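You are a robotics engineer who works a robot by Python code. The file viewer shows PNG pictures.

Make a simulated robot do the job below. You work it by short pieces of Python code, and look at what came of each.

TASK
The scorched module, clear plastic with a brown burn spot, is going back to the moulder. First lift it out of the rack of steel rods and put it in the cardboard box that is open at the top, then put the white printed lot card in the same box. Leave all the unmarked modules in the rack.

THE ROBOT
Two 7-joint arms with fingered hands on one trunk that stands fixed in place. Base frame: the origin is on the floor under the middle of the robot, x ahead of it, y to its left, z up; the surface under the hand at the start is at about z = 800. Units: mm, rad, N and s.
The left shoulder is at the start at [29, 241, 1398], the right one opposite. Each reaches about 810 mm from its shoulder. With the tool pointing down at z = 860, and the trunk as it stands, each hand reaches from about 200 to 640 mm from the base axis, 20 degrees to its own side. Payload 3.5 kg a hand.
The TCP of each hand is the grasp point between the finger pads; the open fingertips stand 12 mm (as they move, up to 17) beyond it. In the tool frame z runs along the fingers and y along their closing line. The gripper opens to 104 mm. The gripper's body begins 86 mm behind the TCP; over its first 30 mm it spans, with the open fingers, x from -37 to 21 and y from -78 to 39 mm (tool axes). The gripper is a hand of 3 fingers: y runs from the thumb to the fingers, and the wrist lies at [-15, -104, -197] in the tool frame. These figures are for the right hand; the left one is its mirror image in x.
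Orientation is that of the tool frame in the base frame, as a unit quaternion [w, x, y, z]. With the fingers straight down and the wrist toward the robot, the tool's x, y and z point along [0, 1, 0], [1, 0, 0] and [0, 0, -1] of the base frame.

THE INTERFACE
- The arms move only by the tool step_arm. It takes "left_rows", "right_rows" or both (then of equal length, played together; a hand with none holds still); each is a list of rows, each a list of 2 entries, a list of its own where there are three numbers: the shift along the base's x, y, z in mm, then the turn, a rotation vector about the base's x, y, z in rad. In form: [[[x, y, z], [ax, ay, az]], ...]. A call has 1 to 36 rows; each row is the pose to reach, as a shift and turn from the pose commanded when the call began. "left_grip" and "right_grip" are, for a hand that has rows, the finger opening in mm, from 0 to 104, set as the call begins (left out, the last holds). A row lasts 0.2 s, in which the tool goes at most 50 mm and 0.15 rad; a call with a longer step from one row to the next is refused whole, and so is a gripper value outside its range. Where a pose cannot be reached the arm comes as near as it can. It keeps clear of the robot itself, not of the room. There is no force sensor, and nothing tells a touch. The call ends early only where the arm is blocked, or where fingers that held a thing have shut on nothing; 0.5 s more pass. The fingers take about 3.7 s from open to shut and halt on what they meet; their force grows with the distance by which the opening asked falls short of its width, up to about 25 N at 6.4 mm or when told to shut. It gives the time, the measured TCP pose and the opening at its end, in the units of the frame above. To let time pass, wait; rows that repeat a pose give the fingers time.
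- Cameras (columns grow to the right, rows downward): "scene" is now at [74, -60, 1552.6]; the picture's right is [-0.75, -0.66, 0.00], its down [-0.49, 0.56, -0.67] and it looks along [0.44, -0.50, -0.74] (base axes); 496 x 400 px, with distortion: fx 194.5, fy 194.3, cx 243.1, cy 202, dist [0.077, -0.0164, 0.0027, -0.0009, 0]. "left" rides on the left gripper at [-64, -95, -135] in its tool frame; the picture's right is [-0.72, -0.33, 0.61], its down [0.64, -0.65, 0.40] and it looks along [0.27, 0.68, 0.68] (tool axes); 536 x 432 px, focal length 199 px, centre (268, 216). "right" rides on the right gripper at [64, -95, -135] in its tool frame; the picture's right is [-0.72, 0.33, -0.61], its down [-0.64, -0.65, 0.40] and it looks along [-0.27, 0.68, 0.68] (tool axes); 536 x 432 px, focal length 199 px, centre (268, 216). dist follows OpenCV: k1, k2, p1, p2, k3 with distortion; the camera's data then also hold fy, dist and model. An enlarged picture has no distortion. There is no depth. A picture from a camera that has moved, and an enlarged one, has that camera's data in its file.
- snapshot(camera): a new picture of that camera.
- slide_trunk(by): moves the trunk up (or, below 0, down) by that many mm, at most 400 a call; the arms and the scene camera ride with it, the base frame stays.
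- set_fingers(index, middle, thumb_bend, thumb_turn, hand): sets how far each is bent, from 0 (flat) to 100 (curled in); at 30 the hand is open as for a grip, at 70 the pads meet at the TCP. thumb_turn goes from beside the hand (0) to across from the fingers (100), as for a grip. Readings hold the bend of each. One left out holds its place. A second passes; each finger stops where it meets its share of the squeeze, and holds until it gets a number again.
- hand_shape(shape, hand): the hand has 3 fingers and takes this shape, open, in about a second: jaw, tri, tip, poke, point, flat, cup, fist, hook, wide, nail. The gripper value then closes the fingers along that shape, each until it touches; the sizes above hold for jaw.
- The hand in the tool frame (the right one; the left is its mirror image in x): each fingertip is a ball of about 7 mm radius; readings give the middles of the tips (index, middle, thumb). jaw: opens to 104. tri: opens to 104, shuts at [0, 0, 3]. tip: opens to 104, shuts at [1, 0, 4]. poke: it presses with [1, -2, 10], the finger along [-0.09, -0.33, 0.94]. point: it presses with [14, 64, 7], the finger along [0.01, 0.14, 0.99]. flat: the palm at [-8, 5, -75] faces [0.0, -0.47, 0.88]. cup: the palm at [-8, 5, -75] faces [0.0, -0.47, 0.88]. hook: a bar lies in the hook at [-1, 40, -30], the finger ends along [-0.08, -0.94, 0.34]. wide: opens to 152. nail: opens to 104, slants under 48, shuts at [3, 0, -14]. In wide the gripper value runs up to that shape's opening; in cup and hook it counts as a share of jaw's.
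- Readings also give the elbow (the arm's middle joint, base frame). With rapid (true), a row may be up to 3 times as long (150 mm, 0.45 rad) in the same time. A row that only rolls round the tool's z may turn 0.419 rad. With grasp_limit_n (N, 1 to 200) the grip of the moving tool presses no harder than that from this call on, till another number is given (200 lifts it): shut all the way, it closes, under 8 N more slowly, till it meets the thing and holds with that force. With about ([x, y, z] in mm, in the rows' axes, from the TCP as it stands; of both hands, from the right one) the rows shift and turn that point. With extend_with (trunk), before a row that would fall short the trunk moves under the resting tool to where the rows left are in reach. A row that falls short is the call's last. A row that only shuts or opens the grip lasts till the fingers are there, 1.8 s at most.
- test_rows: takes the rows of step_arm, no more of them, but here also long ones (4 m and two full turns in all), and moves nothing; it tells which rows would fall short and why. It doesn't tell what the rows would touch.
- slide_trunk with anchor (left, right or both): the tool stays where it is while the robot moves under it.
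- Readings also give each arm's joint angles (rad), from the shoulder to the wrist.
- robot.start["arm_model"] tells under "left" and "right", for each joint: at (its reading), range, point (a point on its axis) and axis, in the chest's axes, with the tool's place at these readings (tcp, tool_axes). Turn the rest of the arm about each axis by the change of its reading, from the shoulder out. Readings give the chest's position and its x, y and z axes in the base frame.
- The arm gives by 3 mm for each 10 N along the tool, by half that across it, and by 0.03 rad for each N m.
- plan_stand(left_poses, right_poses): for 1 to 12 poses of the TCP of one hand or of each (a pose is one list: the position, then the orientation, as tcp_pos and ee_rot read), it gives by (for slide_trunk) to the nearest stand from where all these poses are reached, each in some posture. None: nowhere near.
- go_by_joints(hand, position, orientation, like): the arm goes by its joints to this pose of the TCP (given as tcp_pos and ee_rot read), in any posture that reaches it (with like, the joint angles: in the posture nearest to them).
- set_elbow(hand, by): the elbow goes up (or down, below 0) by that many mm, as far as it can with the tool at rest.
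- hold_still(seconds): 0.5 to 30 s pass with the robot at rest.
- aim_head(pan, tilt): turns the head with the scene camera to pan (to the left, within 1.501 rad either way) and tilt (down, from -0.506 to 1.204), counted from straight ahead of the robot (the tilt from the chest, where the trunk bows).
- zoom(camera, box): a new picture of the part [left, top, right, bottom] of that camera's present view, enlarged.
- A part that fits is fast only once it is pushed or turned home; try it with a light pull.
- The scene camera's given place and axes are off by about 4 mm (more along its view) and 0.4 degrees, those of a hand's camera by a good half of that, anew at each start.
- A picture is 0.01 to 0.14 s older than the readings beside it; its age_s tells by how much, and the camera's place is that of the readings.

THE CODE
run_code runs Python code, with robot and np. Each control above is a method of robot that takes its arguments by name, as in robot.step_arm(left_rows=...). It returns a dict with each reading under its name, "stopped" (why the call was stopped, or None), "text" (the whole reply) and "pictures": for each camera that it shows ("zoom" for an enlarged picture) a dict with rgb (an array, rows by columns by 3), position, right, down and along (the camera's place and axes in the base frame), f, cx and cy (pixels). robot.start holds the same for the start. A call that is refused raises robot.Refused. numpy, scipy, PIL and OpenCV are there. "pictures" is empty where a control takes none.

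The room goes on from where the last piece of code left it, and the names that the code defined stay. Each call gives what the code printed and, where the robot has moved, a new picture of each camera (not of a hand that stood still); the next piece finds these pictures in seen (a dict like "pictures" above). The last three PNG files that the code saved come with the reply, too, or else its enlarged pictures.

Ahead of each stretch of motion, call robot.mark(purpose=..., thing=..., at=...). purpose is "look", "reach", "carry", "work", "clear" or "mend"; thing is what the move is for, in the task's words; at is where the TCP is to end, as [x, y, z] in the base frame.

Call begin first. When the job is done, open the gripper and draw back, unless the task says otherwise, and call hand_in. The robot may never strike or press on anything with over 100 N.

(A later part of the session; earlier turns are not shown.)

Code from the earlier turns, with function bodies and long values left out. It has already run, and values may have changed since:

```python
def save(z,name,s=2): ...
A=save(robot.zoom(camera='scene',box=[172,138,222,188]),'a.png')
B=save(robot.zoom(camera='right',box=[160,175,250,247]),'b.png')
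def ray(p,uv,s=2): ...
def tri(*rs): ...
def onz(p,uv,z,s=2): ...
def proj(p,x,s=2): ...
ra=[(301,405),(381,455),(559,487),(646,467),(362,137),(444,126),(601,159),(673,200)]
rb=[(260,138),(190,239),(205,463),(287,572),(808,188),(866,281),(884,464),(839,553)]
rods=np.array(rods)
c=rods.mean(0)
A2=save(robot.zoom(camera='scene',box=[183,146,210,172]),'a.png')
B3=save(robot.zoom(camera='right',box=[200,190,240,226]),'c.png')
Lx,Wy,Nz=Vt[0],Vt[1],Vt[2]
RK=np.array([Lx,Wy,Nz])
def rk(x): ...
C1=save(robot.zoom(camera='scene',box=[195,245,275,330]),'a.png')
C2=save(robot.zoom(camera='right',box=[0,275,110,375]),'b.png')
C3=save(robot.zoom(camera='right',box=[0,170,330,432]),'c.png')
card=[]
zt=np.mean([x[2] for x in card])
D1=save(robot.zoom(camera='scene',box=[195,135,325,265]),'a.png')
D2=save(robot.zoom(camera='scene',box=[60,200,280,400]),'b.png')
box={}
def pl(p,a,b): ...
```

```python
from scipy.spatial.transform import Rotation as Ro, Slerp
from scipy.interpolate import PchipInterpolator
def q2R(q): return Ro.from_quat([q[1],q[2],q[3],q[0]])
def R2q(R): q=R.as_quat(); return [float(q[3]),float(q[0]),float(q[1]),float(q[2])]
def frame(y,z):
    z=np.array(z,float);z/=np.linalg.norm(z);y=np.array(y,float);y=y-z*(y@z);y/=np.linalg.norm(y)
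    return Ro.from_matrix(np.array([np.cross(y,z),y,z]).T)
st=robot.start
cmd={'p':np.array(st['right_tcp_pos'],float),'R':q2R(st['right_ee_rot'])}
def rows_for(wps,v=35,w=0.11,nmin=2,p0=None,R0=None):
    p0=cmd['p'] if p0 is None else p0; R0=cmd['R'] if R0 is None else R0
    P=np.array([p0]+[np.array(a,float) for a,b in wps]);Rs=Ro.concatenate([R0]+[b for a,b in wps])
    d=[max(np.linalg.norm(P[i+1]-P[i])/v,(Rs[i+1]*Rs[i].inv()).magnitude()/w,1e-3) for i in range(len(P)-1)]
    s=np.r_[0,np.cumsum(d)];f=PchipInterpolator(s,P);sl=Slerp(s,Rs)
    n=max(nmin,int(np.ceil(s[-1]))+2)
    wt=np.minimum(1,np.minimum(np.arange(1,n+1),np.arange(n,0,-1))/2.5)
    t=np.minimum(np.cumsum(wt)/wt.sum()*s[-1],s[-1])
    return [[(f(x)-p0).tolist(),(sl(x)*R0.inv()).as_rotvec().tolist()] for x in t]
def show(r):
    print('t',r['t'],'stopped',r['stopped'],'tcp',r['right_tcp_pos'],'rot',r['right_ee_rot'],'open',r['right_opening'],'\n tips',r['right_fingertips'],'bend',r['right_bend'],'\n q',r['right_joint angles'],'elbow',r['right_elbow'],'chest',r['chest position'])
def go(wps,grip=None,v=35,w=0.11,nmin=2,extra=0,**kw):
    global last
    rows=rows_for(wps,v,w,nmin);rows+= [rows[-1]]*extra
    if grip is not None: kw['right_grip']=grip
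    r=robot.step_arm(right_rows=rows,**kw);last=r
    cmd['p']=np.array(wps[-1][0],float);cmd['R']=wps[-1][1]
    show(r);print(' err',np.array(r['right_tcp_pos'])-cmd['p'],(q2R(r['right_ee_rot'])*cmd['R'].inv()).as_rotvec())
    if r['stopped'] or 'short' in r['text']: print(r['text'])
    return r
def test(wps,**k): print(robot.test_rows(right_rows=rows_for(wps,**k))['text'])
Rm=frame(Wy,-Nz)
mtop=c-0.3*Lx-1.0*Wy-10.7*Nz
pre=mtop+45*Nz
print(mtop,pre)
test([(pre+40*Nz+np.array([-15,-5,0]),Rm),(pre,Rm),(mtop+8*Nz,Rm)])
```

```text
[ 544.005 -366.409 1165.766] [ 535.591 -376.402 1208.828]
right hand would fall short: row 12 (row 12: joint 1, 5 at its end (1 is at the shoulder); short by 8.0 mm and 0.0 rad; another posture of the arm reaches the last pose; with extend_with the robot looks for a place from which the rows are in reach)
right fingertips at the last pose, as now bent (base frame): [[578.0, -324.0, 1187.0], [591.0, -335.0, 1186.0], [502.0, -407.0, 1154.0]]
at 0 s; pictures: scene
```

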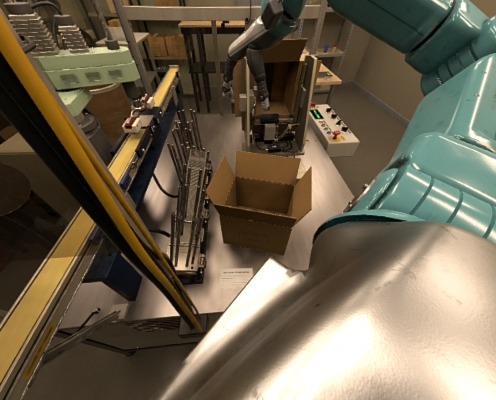

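```python
from scipy.optimize import least_squares
AM=st['arm_model']
chest_p=np.array(st['chest position'],float);chest_R=np.array(st['chest axes'],float).T
def fk(q,hand='right',cp=None,cR=None):
    m=AM[hand];cp=chest_p if cp is None else cp;cR=chest_R if cR is None else cR
    R=np.eye(3);t=np.zeros(3);pts=[]
    for i in range(7):
        p=np.array(m['point'][i]);a=np.array(m['axis'][i]);a=a/np.linalg.norm(a)
        pts.append(cp+cR@(R@p+t))
        th=q[i]-m['at'][i];K=np.array([[0,-a[2],a[1]],[a[2],0,-a[0]],[-a[1],a[0],0]])
        Ri=np.eye(3)+np.sin(th)*K+(1-np.cos(th))*K@K
        t=t+R@(p-Ri@p);R=R@Ri
    return cp+cR@(R@np.array(m['tcp'])+t),cR@R@np.array(m['tool_axes']).T,np.array(pts)
q0=np.array(st['right_joint angles'])
print(fk(q0))
def ik(p,R,qi,hand='right',cp=None,cR=None,reg=0.5):
    rg=np.array(AM[hand]['range']);Rm_=R.as_matrix()
    def f(q):
        x,Rr,_=fk(q,hand,cp,cR)
        return np.r_[x-p,200*Ro.from_matrix(Rr@Rm_.T).as_rotvec(),reg*(q-qi)]
    s=least_squares(f,np.clip(qi,rg[:,0]+1e-3,rg[:,1]-1e-3),bounds=(rg[:,0],rg[:,1]),max_nfev=80)
    return s.x,np.linalg.norm(s.fun[:6])
def allik(p,R,n=25,hand='right',cp=None,cR=None):
    rg=np.array(AM[hand]['range']);out=[];rs=np.random.RandomState(0)
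    for k in range(n):
        q,e=ik(p,R,rs.uniform(rg[:,0],rg[:,1]),hand,cp,cR,0.05)
        if e<1.5:
            pts=fk(q,hand,cp,cR)[2];out.append((q,pts[3],np.min(np.minimum(q-rg[:,0],rg[:,1]-q))))
    return sorted(out,key=lambda o:(np.sign(o[0][5]),o[1][2]))
np.set_printoptions(precision=2,suppress=True,linewidth=160)
for o in allik(mtop+8*Nz,Rm,40): print(*o)
```

```text
(array([ 389.207, -427.639, 1376.945]), array([[-0.   ,  1.   , -0.001],
       [ 1.   ,  0.   ,  0.   ],
       [ 0.   , -0.001, -1.   ]]), array([[  28.294, -173.2  , 1398.306],
       [  28.294, -240.2  , 1398.306],
       [  26.078, -329.405, 1413.237],
       [  46.329, -536.022, 1461.458],
       [ 128.754, -523.602, 1503.967],
       [ 284.856, -442.845, 1574.244],
       [ 317.956, -442.845, 1530.293]]))
[ 0.69  0.53  0.21  1.33  1.14 -1.59 -0.88] [ 209.65 -398.27 1214.05] 0.41869039876169056
[ 0.68  0.6   0.13  1.33  1.22 -1.52 -0.85] [ 201.87 -412.51 1219.41] 0.4834865117384428
[ 0.67  0.74 -0.07  1.33  1.41 -1.37 -0.81] [ 186.7  -442.27 1237.38] 0.6341250190344057
[ 0.68  0.78 -0.12  1.33  1.45 -1.33 -0.8 ] [ 183.32 -449.43 1243.34] 0.6743309599406153
[ 0.71  0.88 -0.29  1.33  1.59 -1.22 -0.8 ] [ 175.37 -467.54 1262.25] 0.7864699268951363
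[ 0.92  1.08 -0.78  1.33  1.92 -0.97 -0.85] [ 165.96 -496.98 1315.03] 0.9473192169591624
[ 0.94  1.09 -0.81  1.33  1.93 -0.96 -0.85] [ 165.83 -497.9  1317.69] 0.9307122142335411
[ 1.52 -0.09  1.69  1.33 -0.68 -1.86 -1.95] [ 330.18 -241.15 1371.97] 0.14539375032008373
[-0.96  2.3   0.22  1.33 -2.62 -0.67 -1.86] [ 215.92 -460.38 1488.55] 0.18942216644947252
[ 1.28 -0.08  1.34  1.33  2.86  1.98  1.44] [ 317.96 -244.79 1309.43] 4.440892098500626e-16
[ 1.28 -0.08  1.34  1.33  2.86  1.98  1.44] [ 317.96 -244.79 1309.43] 4.045097590221758e-10
[ 0.95  1.09 -0.83  1.33 -1.2   0.95  2.28] [ 165.76 -498.55 1319.67] 0.7179444093177194
[ 1.12  1.14 -1.1   1.33 -1.05  0.87  2.23] [ 165.87 -504.27 1342.05] 0.7696396163012045
[ 1.14  1.15 -1.13  1.33 -1.04  0.86  2.23] [ 165.97 -504.63 1344.04] 0.77511032904152
[ 1.38  1.17 -1.49  1.33 -0.85  0.77  2.14] [ 168.52 -507.37 1370.38] 0.8630400065981441
[ 1.47  1.17 -1.62  1.33 -0.78  0.75  2.1 ] [ 169.92 -507.41 1379.26] 0.8999139745557909
[ 1.48  1.17 -1.63  1.33 -0.77  0.74  2.1 ] [ 170.05 -507.4  1380.02] 0.903264729584027
[ 1.53  1.17 -1.7   1.33 -0.73  0.73  2.08] [ 170.91 -507.22 1384.73] 0.8647761363544768
[ 1.63  1.16 -1.85  1.33 -0.64  0.7   2.03] [ 173.09 -506.37 1395.13] 0.7162430564009705
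[1.81 0.01 2.13 1.33 2.02 1.6  0.98] [ 325.85 -268.4  1448.21] 0.4091927535473947
[-0.96  2.3   0.22  1.33  0.51  0.67  1.29] [ 215.15 -461.41 1487.62] 0.1874343310765323
[-0.96  2.32  0.19  1.33  0.56  0.68  1.26] [ 218.05 -457.52 1491.  ] 0.19429024029028885
[2.04 0.23 2.53 1.33 1.62 1.27 0.9 ] [ 300.68 -323.95 1501.35] 0.037758634616043896
[2.05 0.24 2.55 1.33 1.6  1.26 0.9 ] [ 298.81 -327.55 1503.28] 0.016887466969931708
[2.05 0.25 2.56 1.33 1.59 1.25 0.9 ] [ 297.93 -329.21 1504.13] 0.007334055781909488
at 0 s; pictures: none, as the robot has not moved
```

```python
p1=mtop+105*Nz
q1,e=ik(p1,Rm,np.array([0.85,1.08,-0.6,1.6,1.8,-1.2,-0.7]));print(q1,e)
for s in np.linspace(0,1,9):
    x,R,pts=fk(q0+(q1-q0)*s);print(x,R[:,2],pts[3],pts[5])
print(robot.plan_stand(right_poses=[list(map(float,p1))+R2q(Rm),list(map(float,mtop))+R2q(Rm),[367.,-497.,825.]+R2q(frame([0.88,0.47,0],[0,0,-1]))])['text'])
```

```text
[ 0.97  1.1  -0.54  1.38  1.82 -1.23 -0.7 ] 0.0007084735111819189
[ 389.21 -427.64 1376.95] [-0.  0. -1.] [  46.33 -536.02 1461.46] [ 284.86 -442.84 1574.24]
[ 396.21 -443.63 1364.14] [ 0.01  0.05 -1.  ] [  47.32 -540.1  1437.32] [ 290.88 -475.4  1558.93]
[ 406.15 -453.78 1348.68] [ 0.03  0.1  -0.99] [  53.02 -541.81 1413.84] [ 299.91 -502.31 1539.48]
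[ 419.34 -457.72 1331.77] [ 0.04  0.14 -0.99] [  63.23 -541.14 1391.91] [ 312.65 -522.59 1517.39]
[ 435.8  -455.31 1314.67] [ 0.06  0.17 -0.98] [  77.56 -538.07 1372.37] [ 329.38 -535.6  1494.33]
[ 455.18 -446.74 1298.61] [ 0.09  0.2  -0.98] [  95.47 -532.63 1355.97] [ 349.94 -541.04 1472.05]
[ 476.91 -432.43 1284.66] [ 0.12  0.21 -0.97] [ 116.3  -524.91 1343.34] [ 373.72 -539.01 1452.12]
[ 500.24 -413.11 1273.67] [ 0.15  0.22 -0.96] [ 139.27 -514.97 1334.98] [ 399.82 -529.92 1435.91]
[ 524.37 -389.73 1266.24] [ 0.19  0.22 -0.96] [ 163.54 -502.93 1331.2 ] [ 427.12 -514.51 1424.42]
by: -100.0
at 0 s; pictures: scene
```

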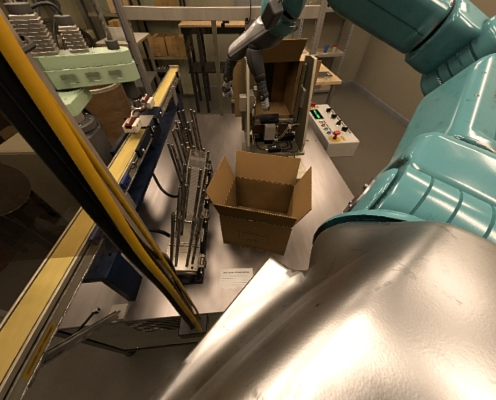

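```python
robot.mark(purpose='reach',thing='scorched module',at=(mtop+9*Nz).tolist())
r=robot.go_by_joints(hand='right',position=p1.tolist(),orientation=R2q(Rm),like=q1.tolist());show(r);last=r
cmd['p']=p1.copy();cmd['R']=Rm
print(np.array(r['right_tcp_pos'])-p1,(q2R(r['right_ee_rot'])*Rm.inv()).as_rotvec()*1000)
def zoom_at(cam,x,half,name=None):
    p=robot.snapshot(camera=cam)['pictures'][cam]
    d=np.array(x)-p['position'];z=d@p['along'];a=d@p['right']/z;b=d@p['down']/z
    if 'dist' in p:
        k=p['dist'];r2=a*a+b*b;g=1+k[0]*r2+k[1]*r2*r2;a,b=a*g,b*g
    u,v=p['cx']+p['f']*a,p['cy']+p['f']*b;H,W=p['rgb'].shape[:2]
    bx=[max(0,u-half),max(0,v-half*.8),min(W,u+half),min(H,v+half*.8)]
    z=robot.zoom(camera=cam,box=[int(round(k)) for k in bx])
    return save(z,name) if name else z['pictures']['zoom']
F1=zoom_at('right',mtop,75,'a.png')
```

```text
t 2.0 stopped None tcp [524.3, -390.3, 1266.0] rot [0.045, 0.378, 0.914, 0.141] open 103.6 
 tips [[5.7, 58.2, 3.5], [-10.7, 59.4, 3.8], [0.2, -59.2, 1.8]] bend [30.0, 30.0, 30.0, 97.0] 
 q [0.948, 1.094, -0.501, 1.384, 1.798, -1.244, -0.698] elbow [165.3, -503.1, 1328.6] chest [8.1, 0.3, 1398.9]
[-0.07 -0.57 -0.24] [ 1.2  -2.52  2.54]
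at 2 s; pictures: scene, right, a.png
```

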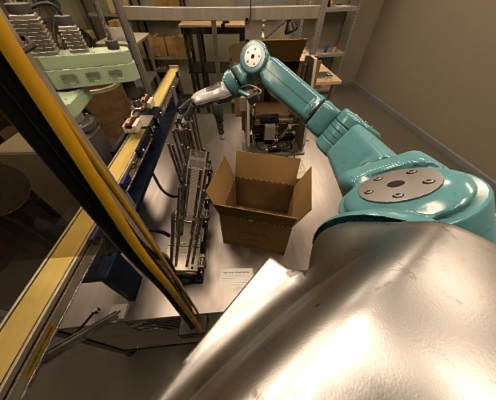

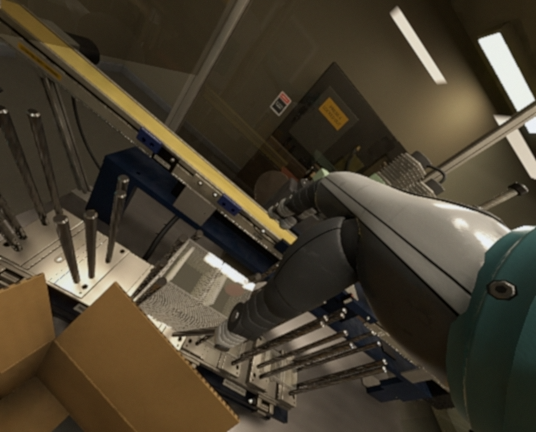

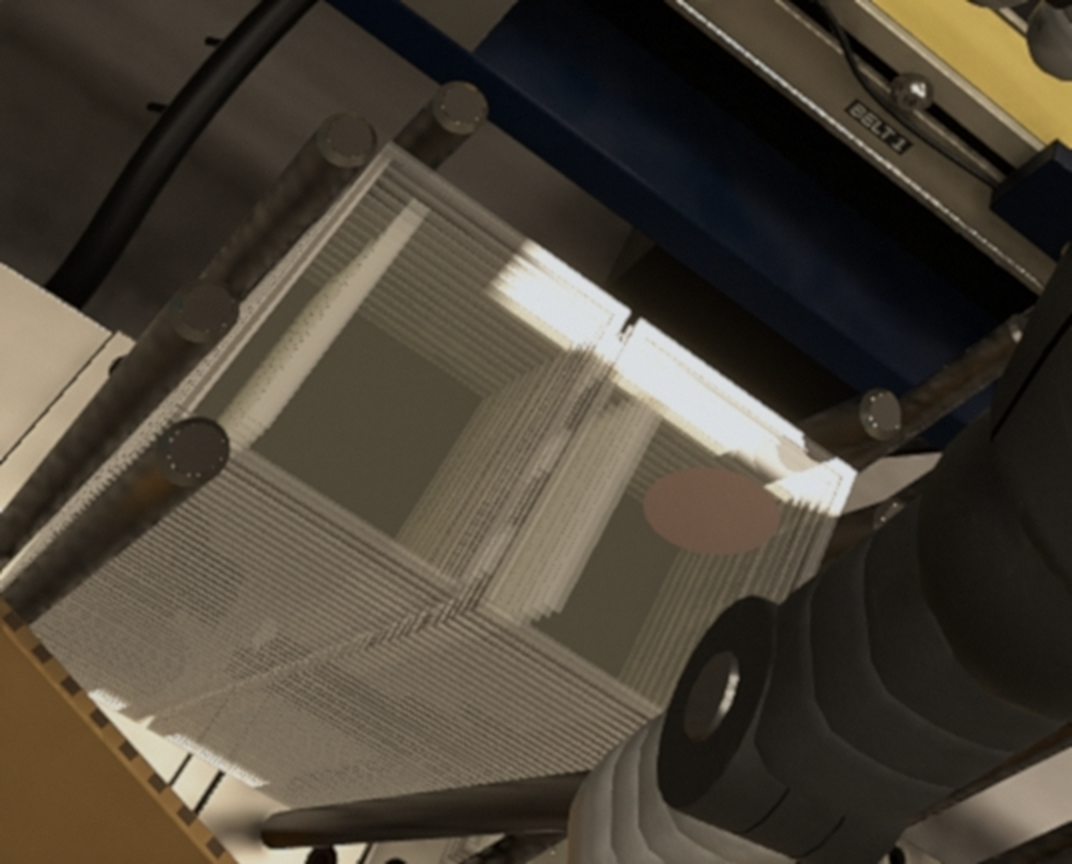

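```python
f1={0:(460,106),1:(346,140),2:(205,313),3:(193,451),4:(880,412)}
for i,uv in f1.items():
    x,e=tri(ray(F1,uv),ray(B,rb[i]));y,e2=tri(ray(F1,uv),ray(A,ra[i]));print(i,rk(x),e,rk(y),e2,rk(rods[i]))
for n,uv,b,a in [('spot',(712,511),(701,352),(486,252)),('nearL',(390,143),(204,199),(336,465)),('farL',(857,471),(806,240),(396,175))]:
    x,e=tri(ray(F1,uv),ray(B,b));y,e2=tri(ray(F1,uv),ray(A,a));print(n,rk(x),e,rk(y),e2)
r1=last
r2=go([(mtop+38*Nz,Rm)],grip=72,v=20,extra=1)
F2=zoom_at('right',mtop+10*Nz,85,'a.png')
G2=zoom_at('scene',mtop+15*Nz,28,'b.png')
```

```text
0 [-45.91  36.41  -8.01] [1.1, 1.1] [-45.75  33.99  -2.82] [0.5, 0.5] [-49.81  33.35  -0.12]
1 [-56.96  19.46  -9.76] [0.8, 0.8] [-56.69  17.05  -3.16] [0.0, 0.0] [-60.91  16.74  -0.  ]
2 [-55.95 -15.69 -11.42] [0.4, 0.4] [-55.92 -17.56  -3.43] [0.4, 0.4] [-60.11 -17.34  -0.13]
3 [-44.45 -32.95 -10.82] [0.5, 0.5] [-44.76 -34.1   -2.9 ] [0.5, 0.5] [-48.81 -33.86   0.2 ]
4 [53.11 36.23 -3.44] [1.9, 1.9] [53.29 34.9  -1.79] [1.5, 1.5] [48.44 33.87  0.22]
spot [ 36.89   7.27 -18.55] [1.6, 1.6] [ 35.51   5.04 -12.94] [1.0, 1.0]
nearL [-50.55  28.87 -20.42] [1.2, 1.2] [-50.35  25.68 -12.36] [0.2, 0.2]
farL [ 59.38  29.23 -14.98] [2.0, 2.0] [ 59.21  27.46 -12.92] [1.9, 1.9]
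t 3.7 stopped None tcp [538.5, -374.7, 1200.9] rot [0.045, 0.379, 0.913, 0.141] open 70.9 
 tips [[5.5, 42.7, 4.4], [-11.2, 42.6, 3.7], [-0.6, -44.0, 2.8]] bend [42.0, 42.0, 44.0, 99.0] 
 q [0.827, 1.031, -0.51, 1.361, 1.766, -1.127, -0.771] elbow [165.0, -491.6, 1298.5] chest [8.3, 0.3, 1398.9]
 err [ 1.6   0.15 -1.23] [ 0. -0. -0.]
at 4 s; pictures: scene, right, a.png, b.png
```

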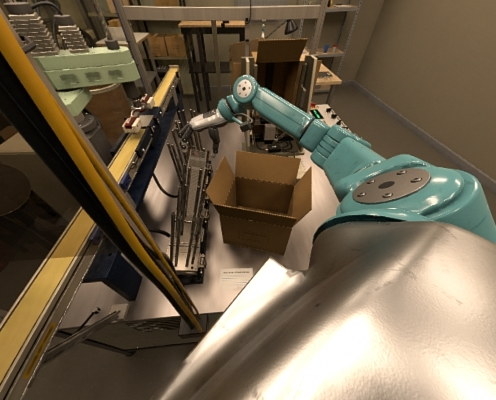

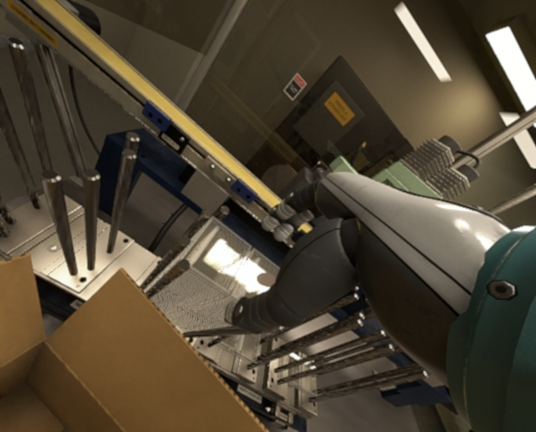

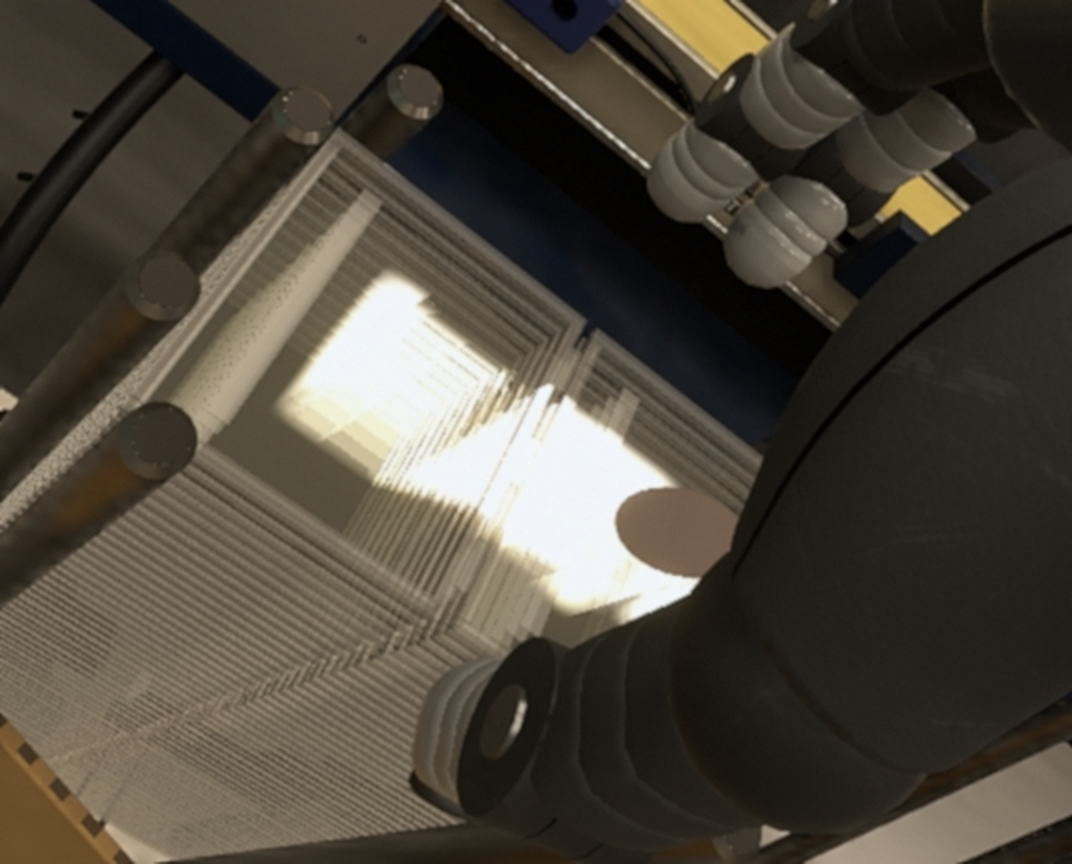

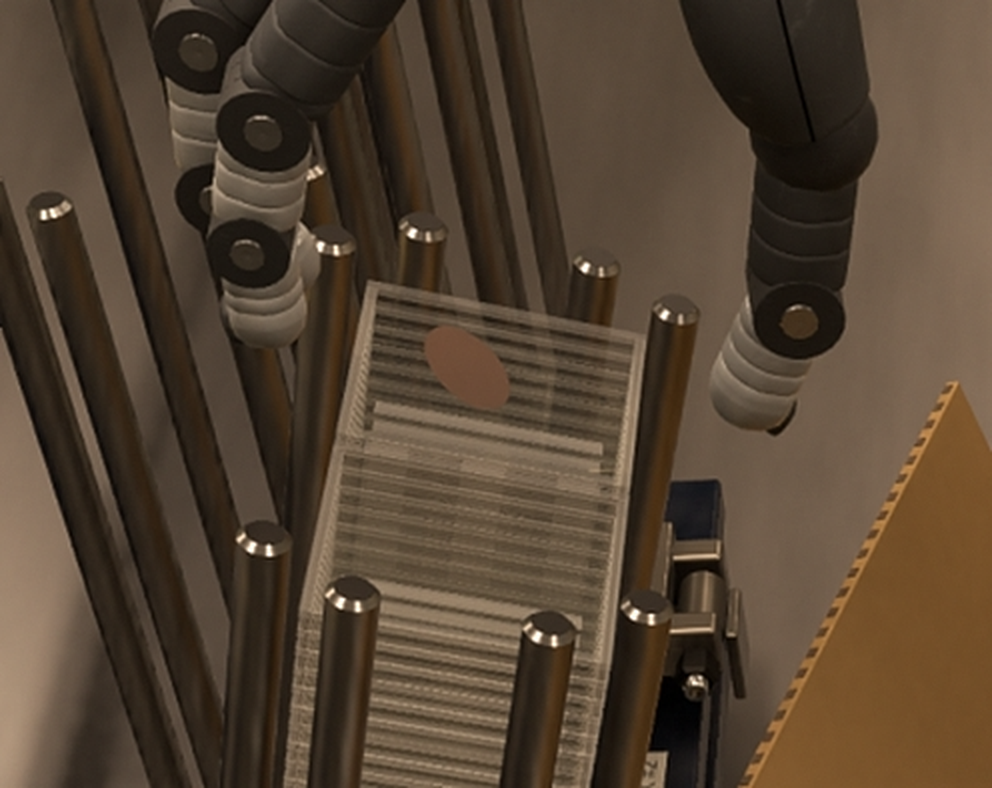

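```python
def tips(r,hand='right'):
    return np.array(r[hand+'_tcp_pos'])+q2R(r[hand+'_ee_rot']).apply(np.array(r[hand+'_fingertips']))
rs_=robot.snapshot(camera='right');print({k:v for k,v in rs_.items() if k not in('pictures',)})
T2=tips(r2)
for t in T2: print(rk(t),proj(F2,t),7*2*F2['f']/((t-F2['position'])@F2['along']),proj(G2,t),7*2*G2['f']/((t-G2['position'])@G2['along']))
print(G2['position'],G2['along'],A['position'],A['along'])
for p,r in ((B,st),(F1,r1),(F2,r2)):
    R=q2R(r['right_ee_rot']);print(R.inv().apply(p['position']-np.array(r['right_tcp_pos'])),R.inv().apply(p['along'])*100)
H1=zoom_at('right',(T2[0]+T2[1])/2,25,'a.png')
H2=zoom_at('right',mtop-27*Wy,30,'b.png')
for t in T2[:2]: print(proj(H1,t))
```

```text
{'stopped': None, 'text': 'taken', 'taken': ''}
[-4.75 42.54 21.51] [700.79 162.68] 43.02177516823623 [253.02 280.03] 39.08335338982313
[11.95 42.44 22.21] [775.31 225.33] 42.206621973801106 [266.51 227.69] 38.392863406632394
[  1.37 -44.16  22.87] [507.87 692.3 ] 60.402788835672744 [737.82 358.12] 37.535134161448234
[  74.   -60.  1552.6] [ 0.44 -0.5  -0.74] [  74.   -60.  1552.6] [ 0.44 -0.5  -0.74]
[  66.69  -94.61 -135.04] [-26.92  68.22  67.98]
[  65.41  -93.45 -135.4 ] [-27.13  68.38  67.74]
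[  65.25  -94.04 -134.95] [-26.86  68.38  67.86]
[408.74 329.55]
[662.1  542.55]
at 4 s; pictures: a.png, b.png
```

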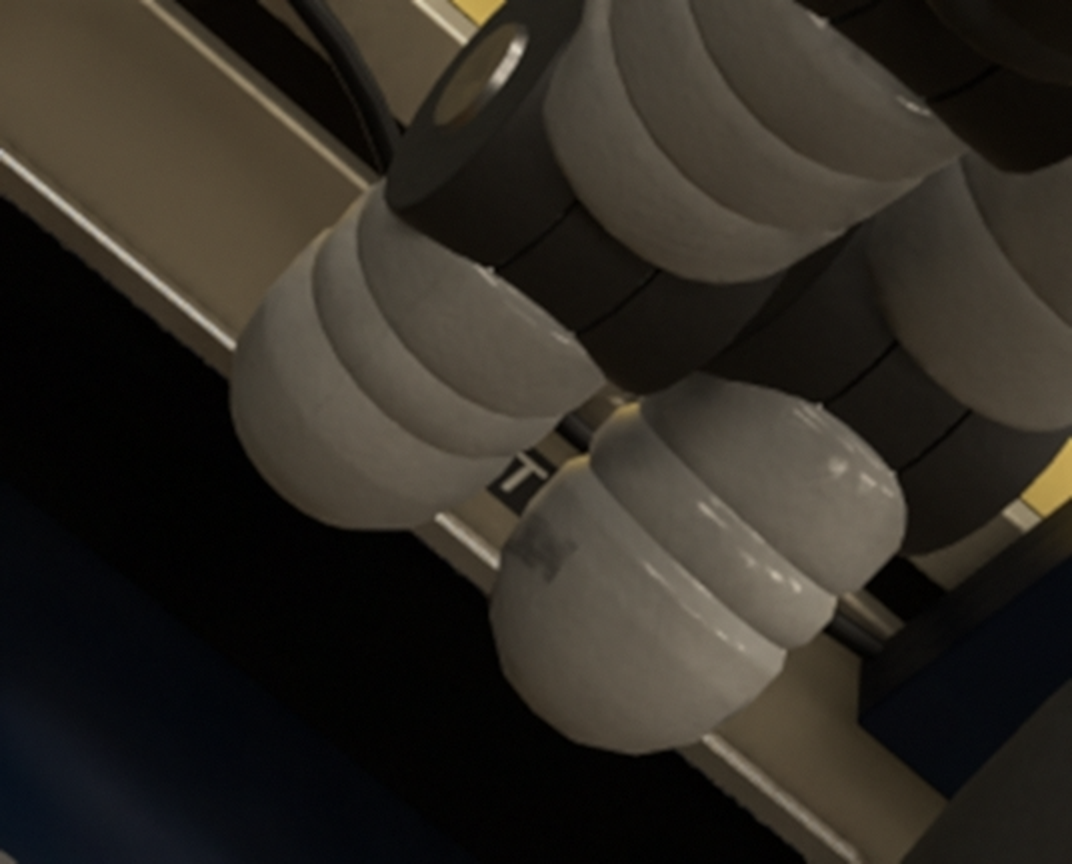

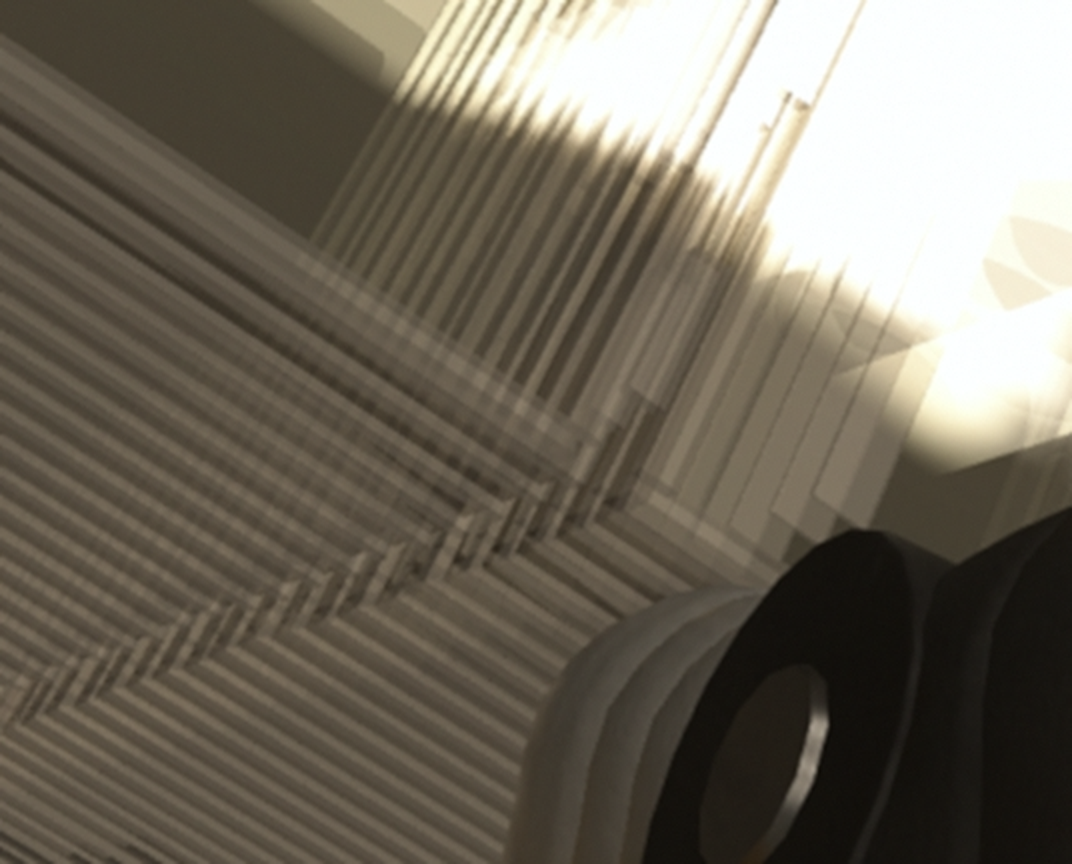

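```python
f2={0:(415,92),1:(302,113),2:(164,286),3:(158,440)}
for i,uv in f2.items():
    y,e2=tri(ray(F2,uv),ray(A,ra[i]));print(i,rk(y),e2)
y,e=tri(ray(F2,(337,128)),ray(A,(336,465)));print('nearL',rk(y),e)
y,e=tri(ray(F2,(590,324)),ray(A,(367,318)));print('hingeL',rk(y),e)
y,e=tri(ray(H1,(374,388)),ray(G2,(266,311)));print('index',rk(y),e,rk(T2[0]))
obs=[] # (cam,view,pic,uv,point)
for i in range(8):
    obs+=[('s','s0',A,ra[i],'r%d'%i),('h','h0',B,rb[i],'r%d'%i)]
for i,uv in f1.items(): obs.append(('h','h1',F1,uv,'r%d'%i))
for i,uv in f2.items(): obs.append(('h','h2',F2,uv,'r%d'%i))
obs+=[('s','s0',A2,(493,243),'spot'),('h','h0',B3,(509,342),'spot'),('h','h1',F1,(712,511),'spot'),
 ('s','s0',A2,(323,92),'farL'),('h','h0',B3,(722,119),'farL'),('h','h1',F1,(857,471),'farL'),
 ('s','s0',A2,(803,186),'farR'),('h','h0',B3,(766,699),'farR'),
 ('s','s0',A,(336,465),'nearL'),('h','h0',B,(204,199),'nearL'),('h','h1',F1,(390,143),'nearL'),('h','h2',F2,(337,128),'nearL'),
 ('s','s0',A,(367,318),'hingeL'),('h','h0',B,(533,222),'hingeL'),('h','h1',F1,(637,314),'hingeL'),('h','h2',F2,(590,324),'hingeL'),
 ('s','s0',G2,(266,311),'ti'),('h','h2',H1,(374,388),'ti'),('h','h2',H1,(634,610),'tm'),('s','s0',G2,(752,391),'tt')]
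for n,a,b in [('TL',(354,228),(573,103)),('TR',(662,220),(536,600)),('BL',(345,418),(154,163))]:
    obs+=[('s','s0',C1,a,n),('h','h0',C2,b,n)]
obs+=[('s','s0',D1,(742,142),'fFR'),('h','h0',C3,(864,763),'fFR'),('s','s0',D1,(281,122),'fLf'),('h','h0',C3,(800,269),'fLf')]
known={'ti':(T2[0],1.0),'tm':(T2[1],1.0),'tt':(T2[2],1.0)}
def corr(p,cam6,view6=np.zeros(6)):
    M=np.array([p['right'],p['down'],p['along']]).T
    o=cam6+view6;M2=M@Ro.from_rotvec(o[3:]/1000).as_matrix()
    q=dict(p);q['position']=p['position']+M@o[:3];q['right'],q['down'],q['along']=M2.T;return q
def BA(obs,known):
    names=sorted({o[4] for o in obs});views=sorted({o[1] for o in obs})
    X0=[known[n][0] if n in known else tri(*[ray(o[2],o[3]) for o in obs if o[4]==n])[0] for n in names]
    def un(x): return {'s':x[:6],'h':x[6:12]},dict(zip(views,x[12:12+6*len(views)].reshape(-1,6))),dict(zip(names,x[12+6*len(views):].reshape(-1,3)))
    def f(x):
        cm,vw,X=un(x);res=[cm['s']/[3,3,6,5,5,5],cm['h']/[1.5,1.5,3,3,3,3]]
        res+=[v/[.4,.4,.4,1.5,1.5,1.5] for v in vw.values()]
        for ca,v,p,uv,n in obs:
            o,d=ray(corr(p,cm[ca],vw[v]),uv);res.append(np.cross(X[n]-o,d)/(0.25 if n[0]=='r' else 0.6))
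        for n,(xx,s) in known.items(): res.append((X[n]-xx)/s)
        return np.concatenate(res)
    s=least_squares(f,np.r_[np.zeros(12+6*len(views)),np.ravel(X0)]);print('cost',s.cost,len(s.fun))
    return un(s.x)
cm,vw,X=BA(obs,known);print(cm,vw)
for n in X: print(n,X[n],rk(X[n]))
```

```text
0 [-45.87  34.08  -2.43] [0.7, 0.7]
1 [-57.31  17.37  -2.3 ] [0.4, 0.4]
2 [-56.54 -17.05  -2.64] [0.2, 0.2]
3 [-45.03 -33.65  -2.5 ] [0.0, 0.0]
nearL [-51.15  25.78 -11.53] [0.4, 0.4]
hingeL [  3.05  26.72 -12.68] [1.6, 1.6]
index [-4.21 40.67 16.88] [1.5, 1.5] [-4.75 42.54 21.51]
cost 21.5785656278186 210
{'s': array([ 0.48,  1.62, -0.45,  9.04, -3.61,  2.08]), 'h': array([ 1.29, -2.31,  4.68,  1.65,  1.79,  3.59])} {'h0': array([ 0.25, -0.08,  0.05,  0.76,  0.94, -0.43]), 'h1': array([-0.22, -0.02,  0.18, -0.7 , -0.67,  1.35]), 'h2': array([ 0.06, -0.06, -0.15,  0.35,  0.17, -0.02]), 's0': array([ 0.01,  0.03, -0.  ,  0.81, -0.32,  0.19])}
BL [ 310.88 -192.18  802.36] [-279.15 -147.48 -353.55]
TL [ 362.31 -247.77  802.43] [-203.52 -149.87 -350.76]
TR [ 269.   -333.71  802.56] [-209.   -271.2  -314.11]
fFR [ 330.24 -689.24 1105.13] [  77.52 -381.34   42.93]
fLf [ 571.58 -510.45 1105.23] [122.36 -96.7  -41.8 ]
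farL [ 603.01 -386.66 1178.69] [55.46 29.27 -4.87]
farR [ 565.57 -423.38 1163.9 ] [ 55.21 -25.21  -3.87]
hingeL [ 565.68 -348.84 1178.08] [ 2.35 29.14 -6.87]
nearL [ 527.37 -312.03 1179.24] [-50.78  28.18  -6.77]
r0 [ 534.77 -312.17 1190.25] [-45.72  36.31   2.41]
r1 [ 515.63 -315.59 1185.67] [-56.75  19.66   2.37]
r2 [ 492.83 -338.89 1176.  ] [-56.23 -14.34   2.56]
r3 [ 489.15 -357.76 1171.81] [-45.42 -30.76   3.42]
r4 [ 602.1  -380.09 1190.93] [49.87 36.61  5.56]
r5 [ 598.81 -398.95 1186.  ] [60.96 20.24  5.64]
r6 [ 576.49 -422.58 1175.88] [ 62.08 -13.77   5.37]
r7 [ 557.09 -425.66 1172.11] [ 50.6  -30.14   6.09]
spot [ 572.02 -384.87 1172.44] [32.4   7.57 -5.45]
ti [ 564.47 -341.03 1209.38] [-4.81 42.63 21.57]
tm [ 576.11 -353.2  1209.48] [12.02 42.38 22.19]
tt [ 509.09 -404.2  1184.94] [  1.14 -44.66  22.57]
at 4 s; pictures: none, as the robot has not moved
```

```python
print(rk(r2['right_tcp_pos']),rk(cmd['p']))
tgt=cmd['p']+1.2*Lx+2.4*Wy-27.5*Nz
r3=go([(tgt,Rm)],grip=65,v=9,extra=1)
T3=tips(r3);print(rk(r3['right_tcp_pos']),[rk(t) for t in T3])
F3=zoom_at('right',(T3[0]+T3[1])/2,28,'a.png')
G3=zoom_at('scene',mtop,19,'b.png')
F3b=zoom_at('right',mtop-15*Lx,100,'c.png')
```

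```text
[ 0.76 -0.17 25.79] [-0.3 -1.  27.3]
t 5.2 stopped None tcp [545.5, -367.8, 1175.9] rot [0.045, 0.379, 0.914, 0.141] open 64.2 
 tips [[5.9, 38.7, 4.0], [-10.7, 40.5, 3.9], [0.0, -40.1, 3.1]] bend [45.0, 45.0, 46.0, 99.0] 
 q [0.803, 0.988, -0.52, 1.321, 1.751, -1.094, -0.813] elbow [172.3, -487.0, 1287.1] chest [8.4, 0.3, 1398.8]
 err [ 0.97  0.17 -0.58] [ 0. -0.  0.]
[ 1.48  2.01 -0.97] [array([-4.45, 40.72, -4.88]), array([12.15, 42.53, -4.77]), array([  1.52, -38.08,  -4.17])]
at 5 s; pictures: scene, right, a.png, b.png, c.png
```

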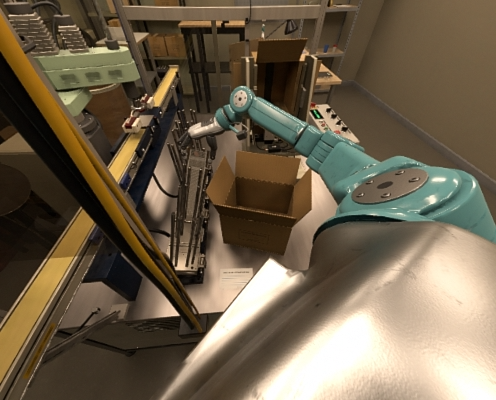

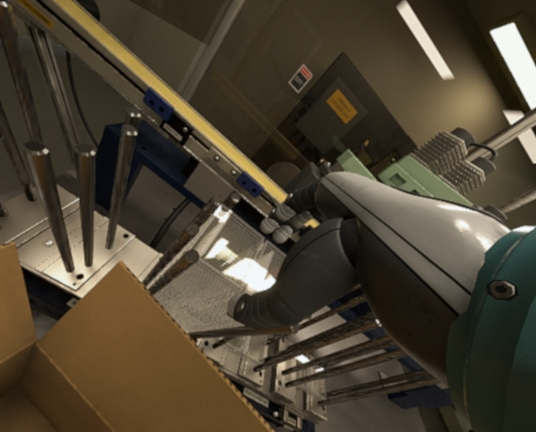

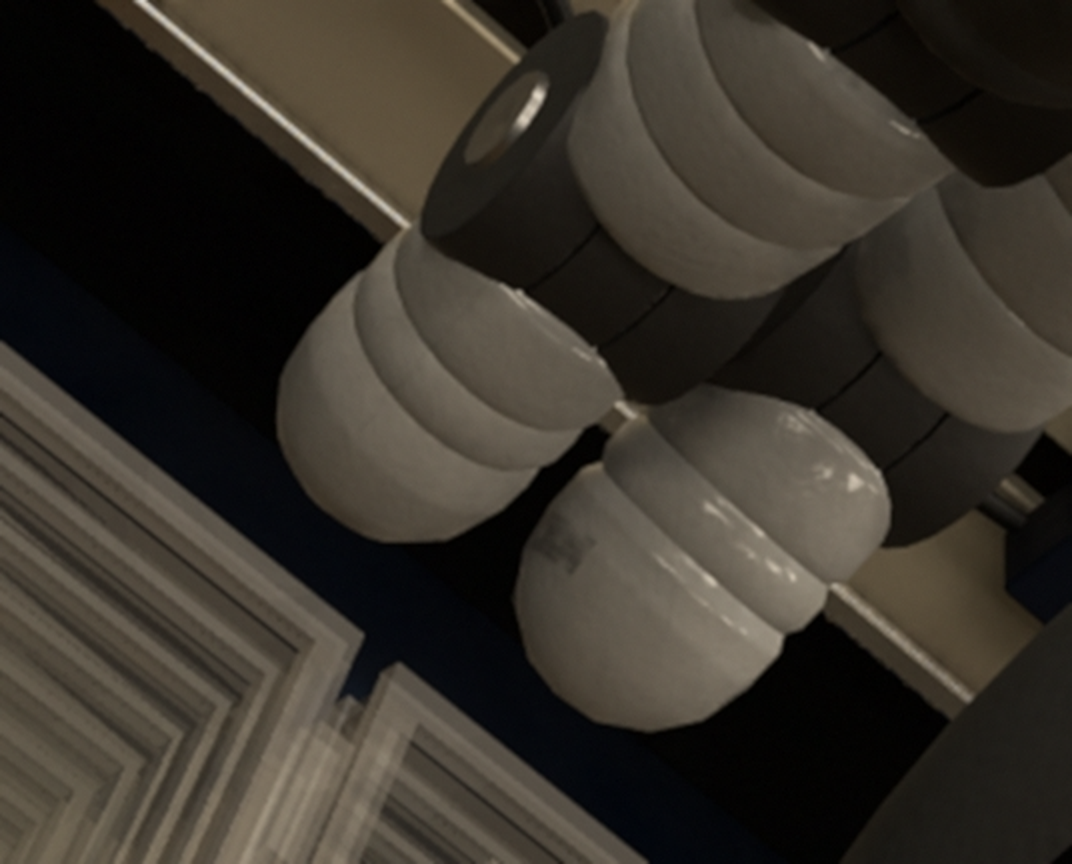

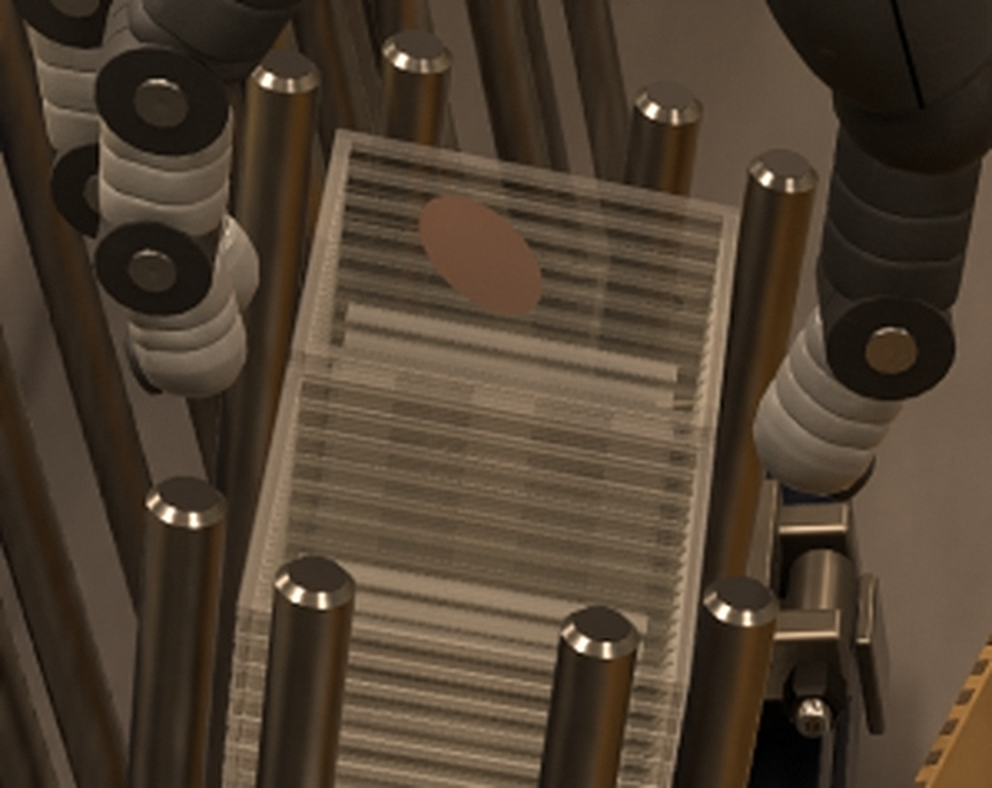

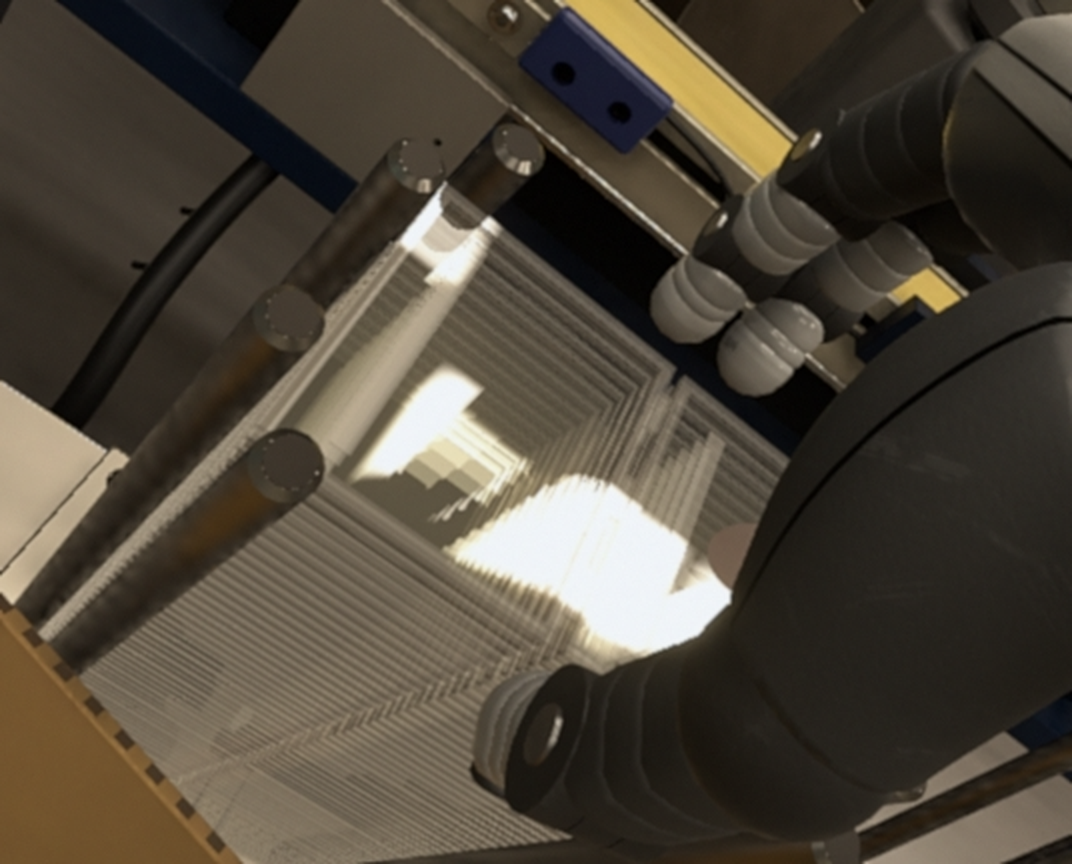

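```python
F3c=corr(F3,cm['h']);G3c=corr(G3,cm['s'])
for n,a,b in [('index',(410,408),(193,342)),('hingeL',(381,648),(291,352))]:
    y,e=tri(ray(F3c,a),ray(G3c,b));print(n,rk(y),e)
def onL(p,uv,L):
    o,d=ray(p,uv);t=(L-rk(o)[0])/(RK@d)[0];return rk(o+t*d)
print('hand: index',onL(F3c,(410,408),-4.45),'notch',onL(F3c,(381,648),2.3))
print('scene: index',onL(G3c,(193,342),-4.45),'thumb',onL(G3c,(813,437),1.5),'hingeL',onL(G3c,(291,352),2.3),'hingeR',onL(G3c,(714,428),2.3))
```

```text
index [-3.44 40.29 -4.33] [0.1, 0.1]
hingeL [ 1.57 28.47 -6.33] [0.0, 0.0]
hand: index [-4.45 38.07 -1.87] notch [ 2.3  29.79 -7.88]
scene: index [-4.45 40.18 -3.69] thumb [  1.5  -38.63  -3.14] hingeL [ 2.3  28.5  -6.85] hingeR [  2.3  -25.87  -5.39]
at 5 s; pictures: none, as the robot has not moved
```

```python
r4=go([(cmd['p']-2.0*Nz,Rm)],grip=45,v=9,extra=5,grasp_limit_n=6)
T4=tips(r4);print(rk(r4['right_tcp_pos']),[rk(t) for t in T4])
F4=zoom_at('right',(T4[0]+T4[1])/2,28,'a.png')
G4=zoom_at('scene',mtop,19,'b.png')
```

```text
t 7.6 stopped None tcp [545.1, -368.5, 1176.1] rot [0.046, 0.379, 0.913, 0.141] open 49.5 
 tips [[5.9, 32.4, 3.9], [-11.4, 33.3, 4.2], [0.1, -33.1, 2.8]] bend [51.0, 50.0, 52.0, 100.0] 
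 q [0.798, 0.988, -0.518, 1.323, 1.751, -1.089, -0.815] elbow [172.3, -487.0, 1287.1] chest [8.3, 0.7, 1398.9]
 err [ 0.2  -0.97  1.54] [ 0. -0. -0.]
[ 1.69  1.33 -0.55] [array([-4.22, 33.74, -4.35]), array([13.08, 34.65, -4.61]), array([  1.61, -31.76,  -3.47])]
at 8 s; pictures: scene, right, a.png, b.png
```

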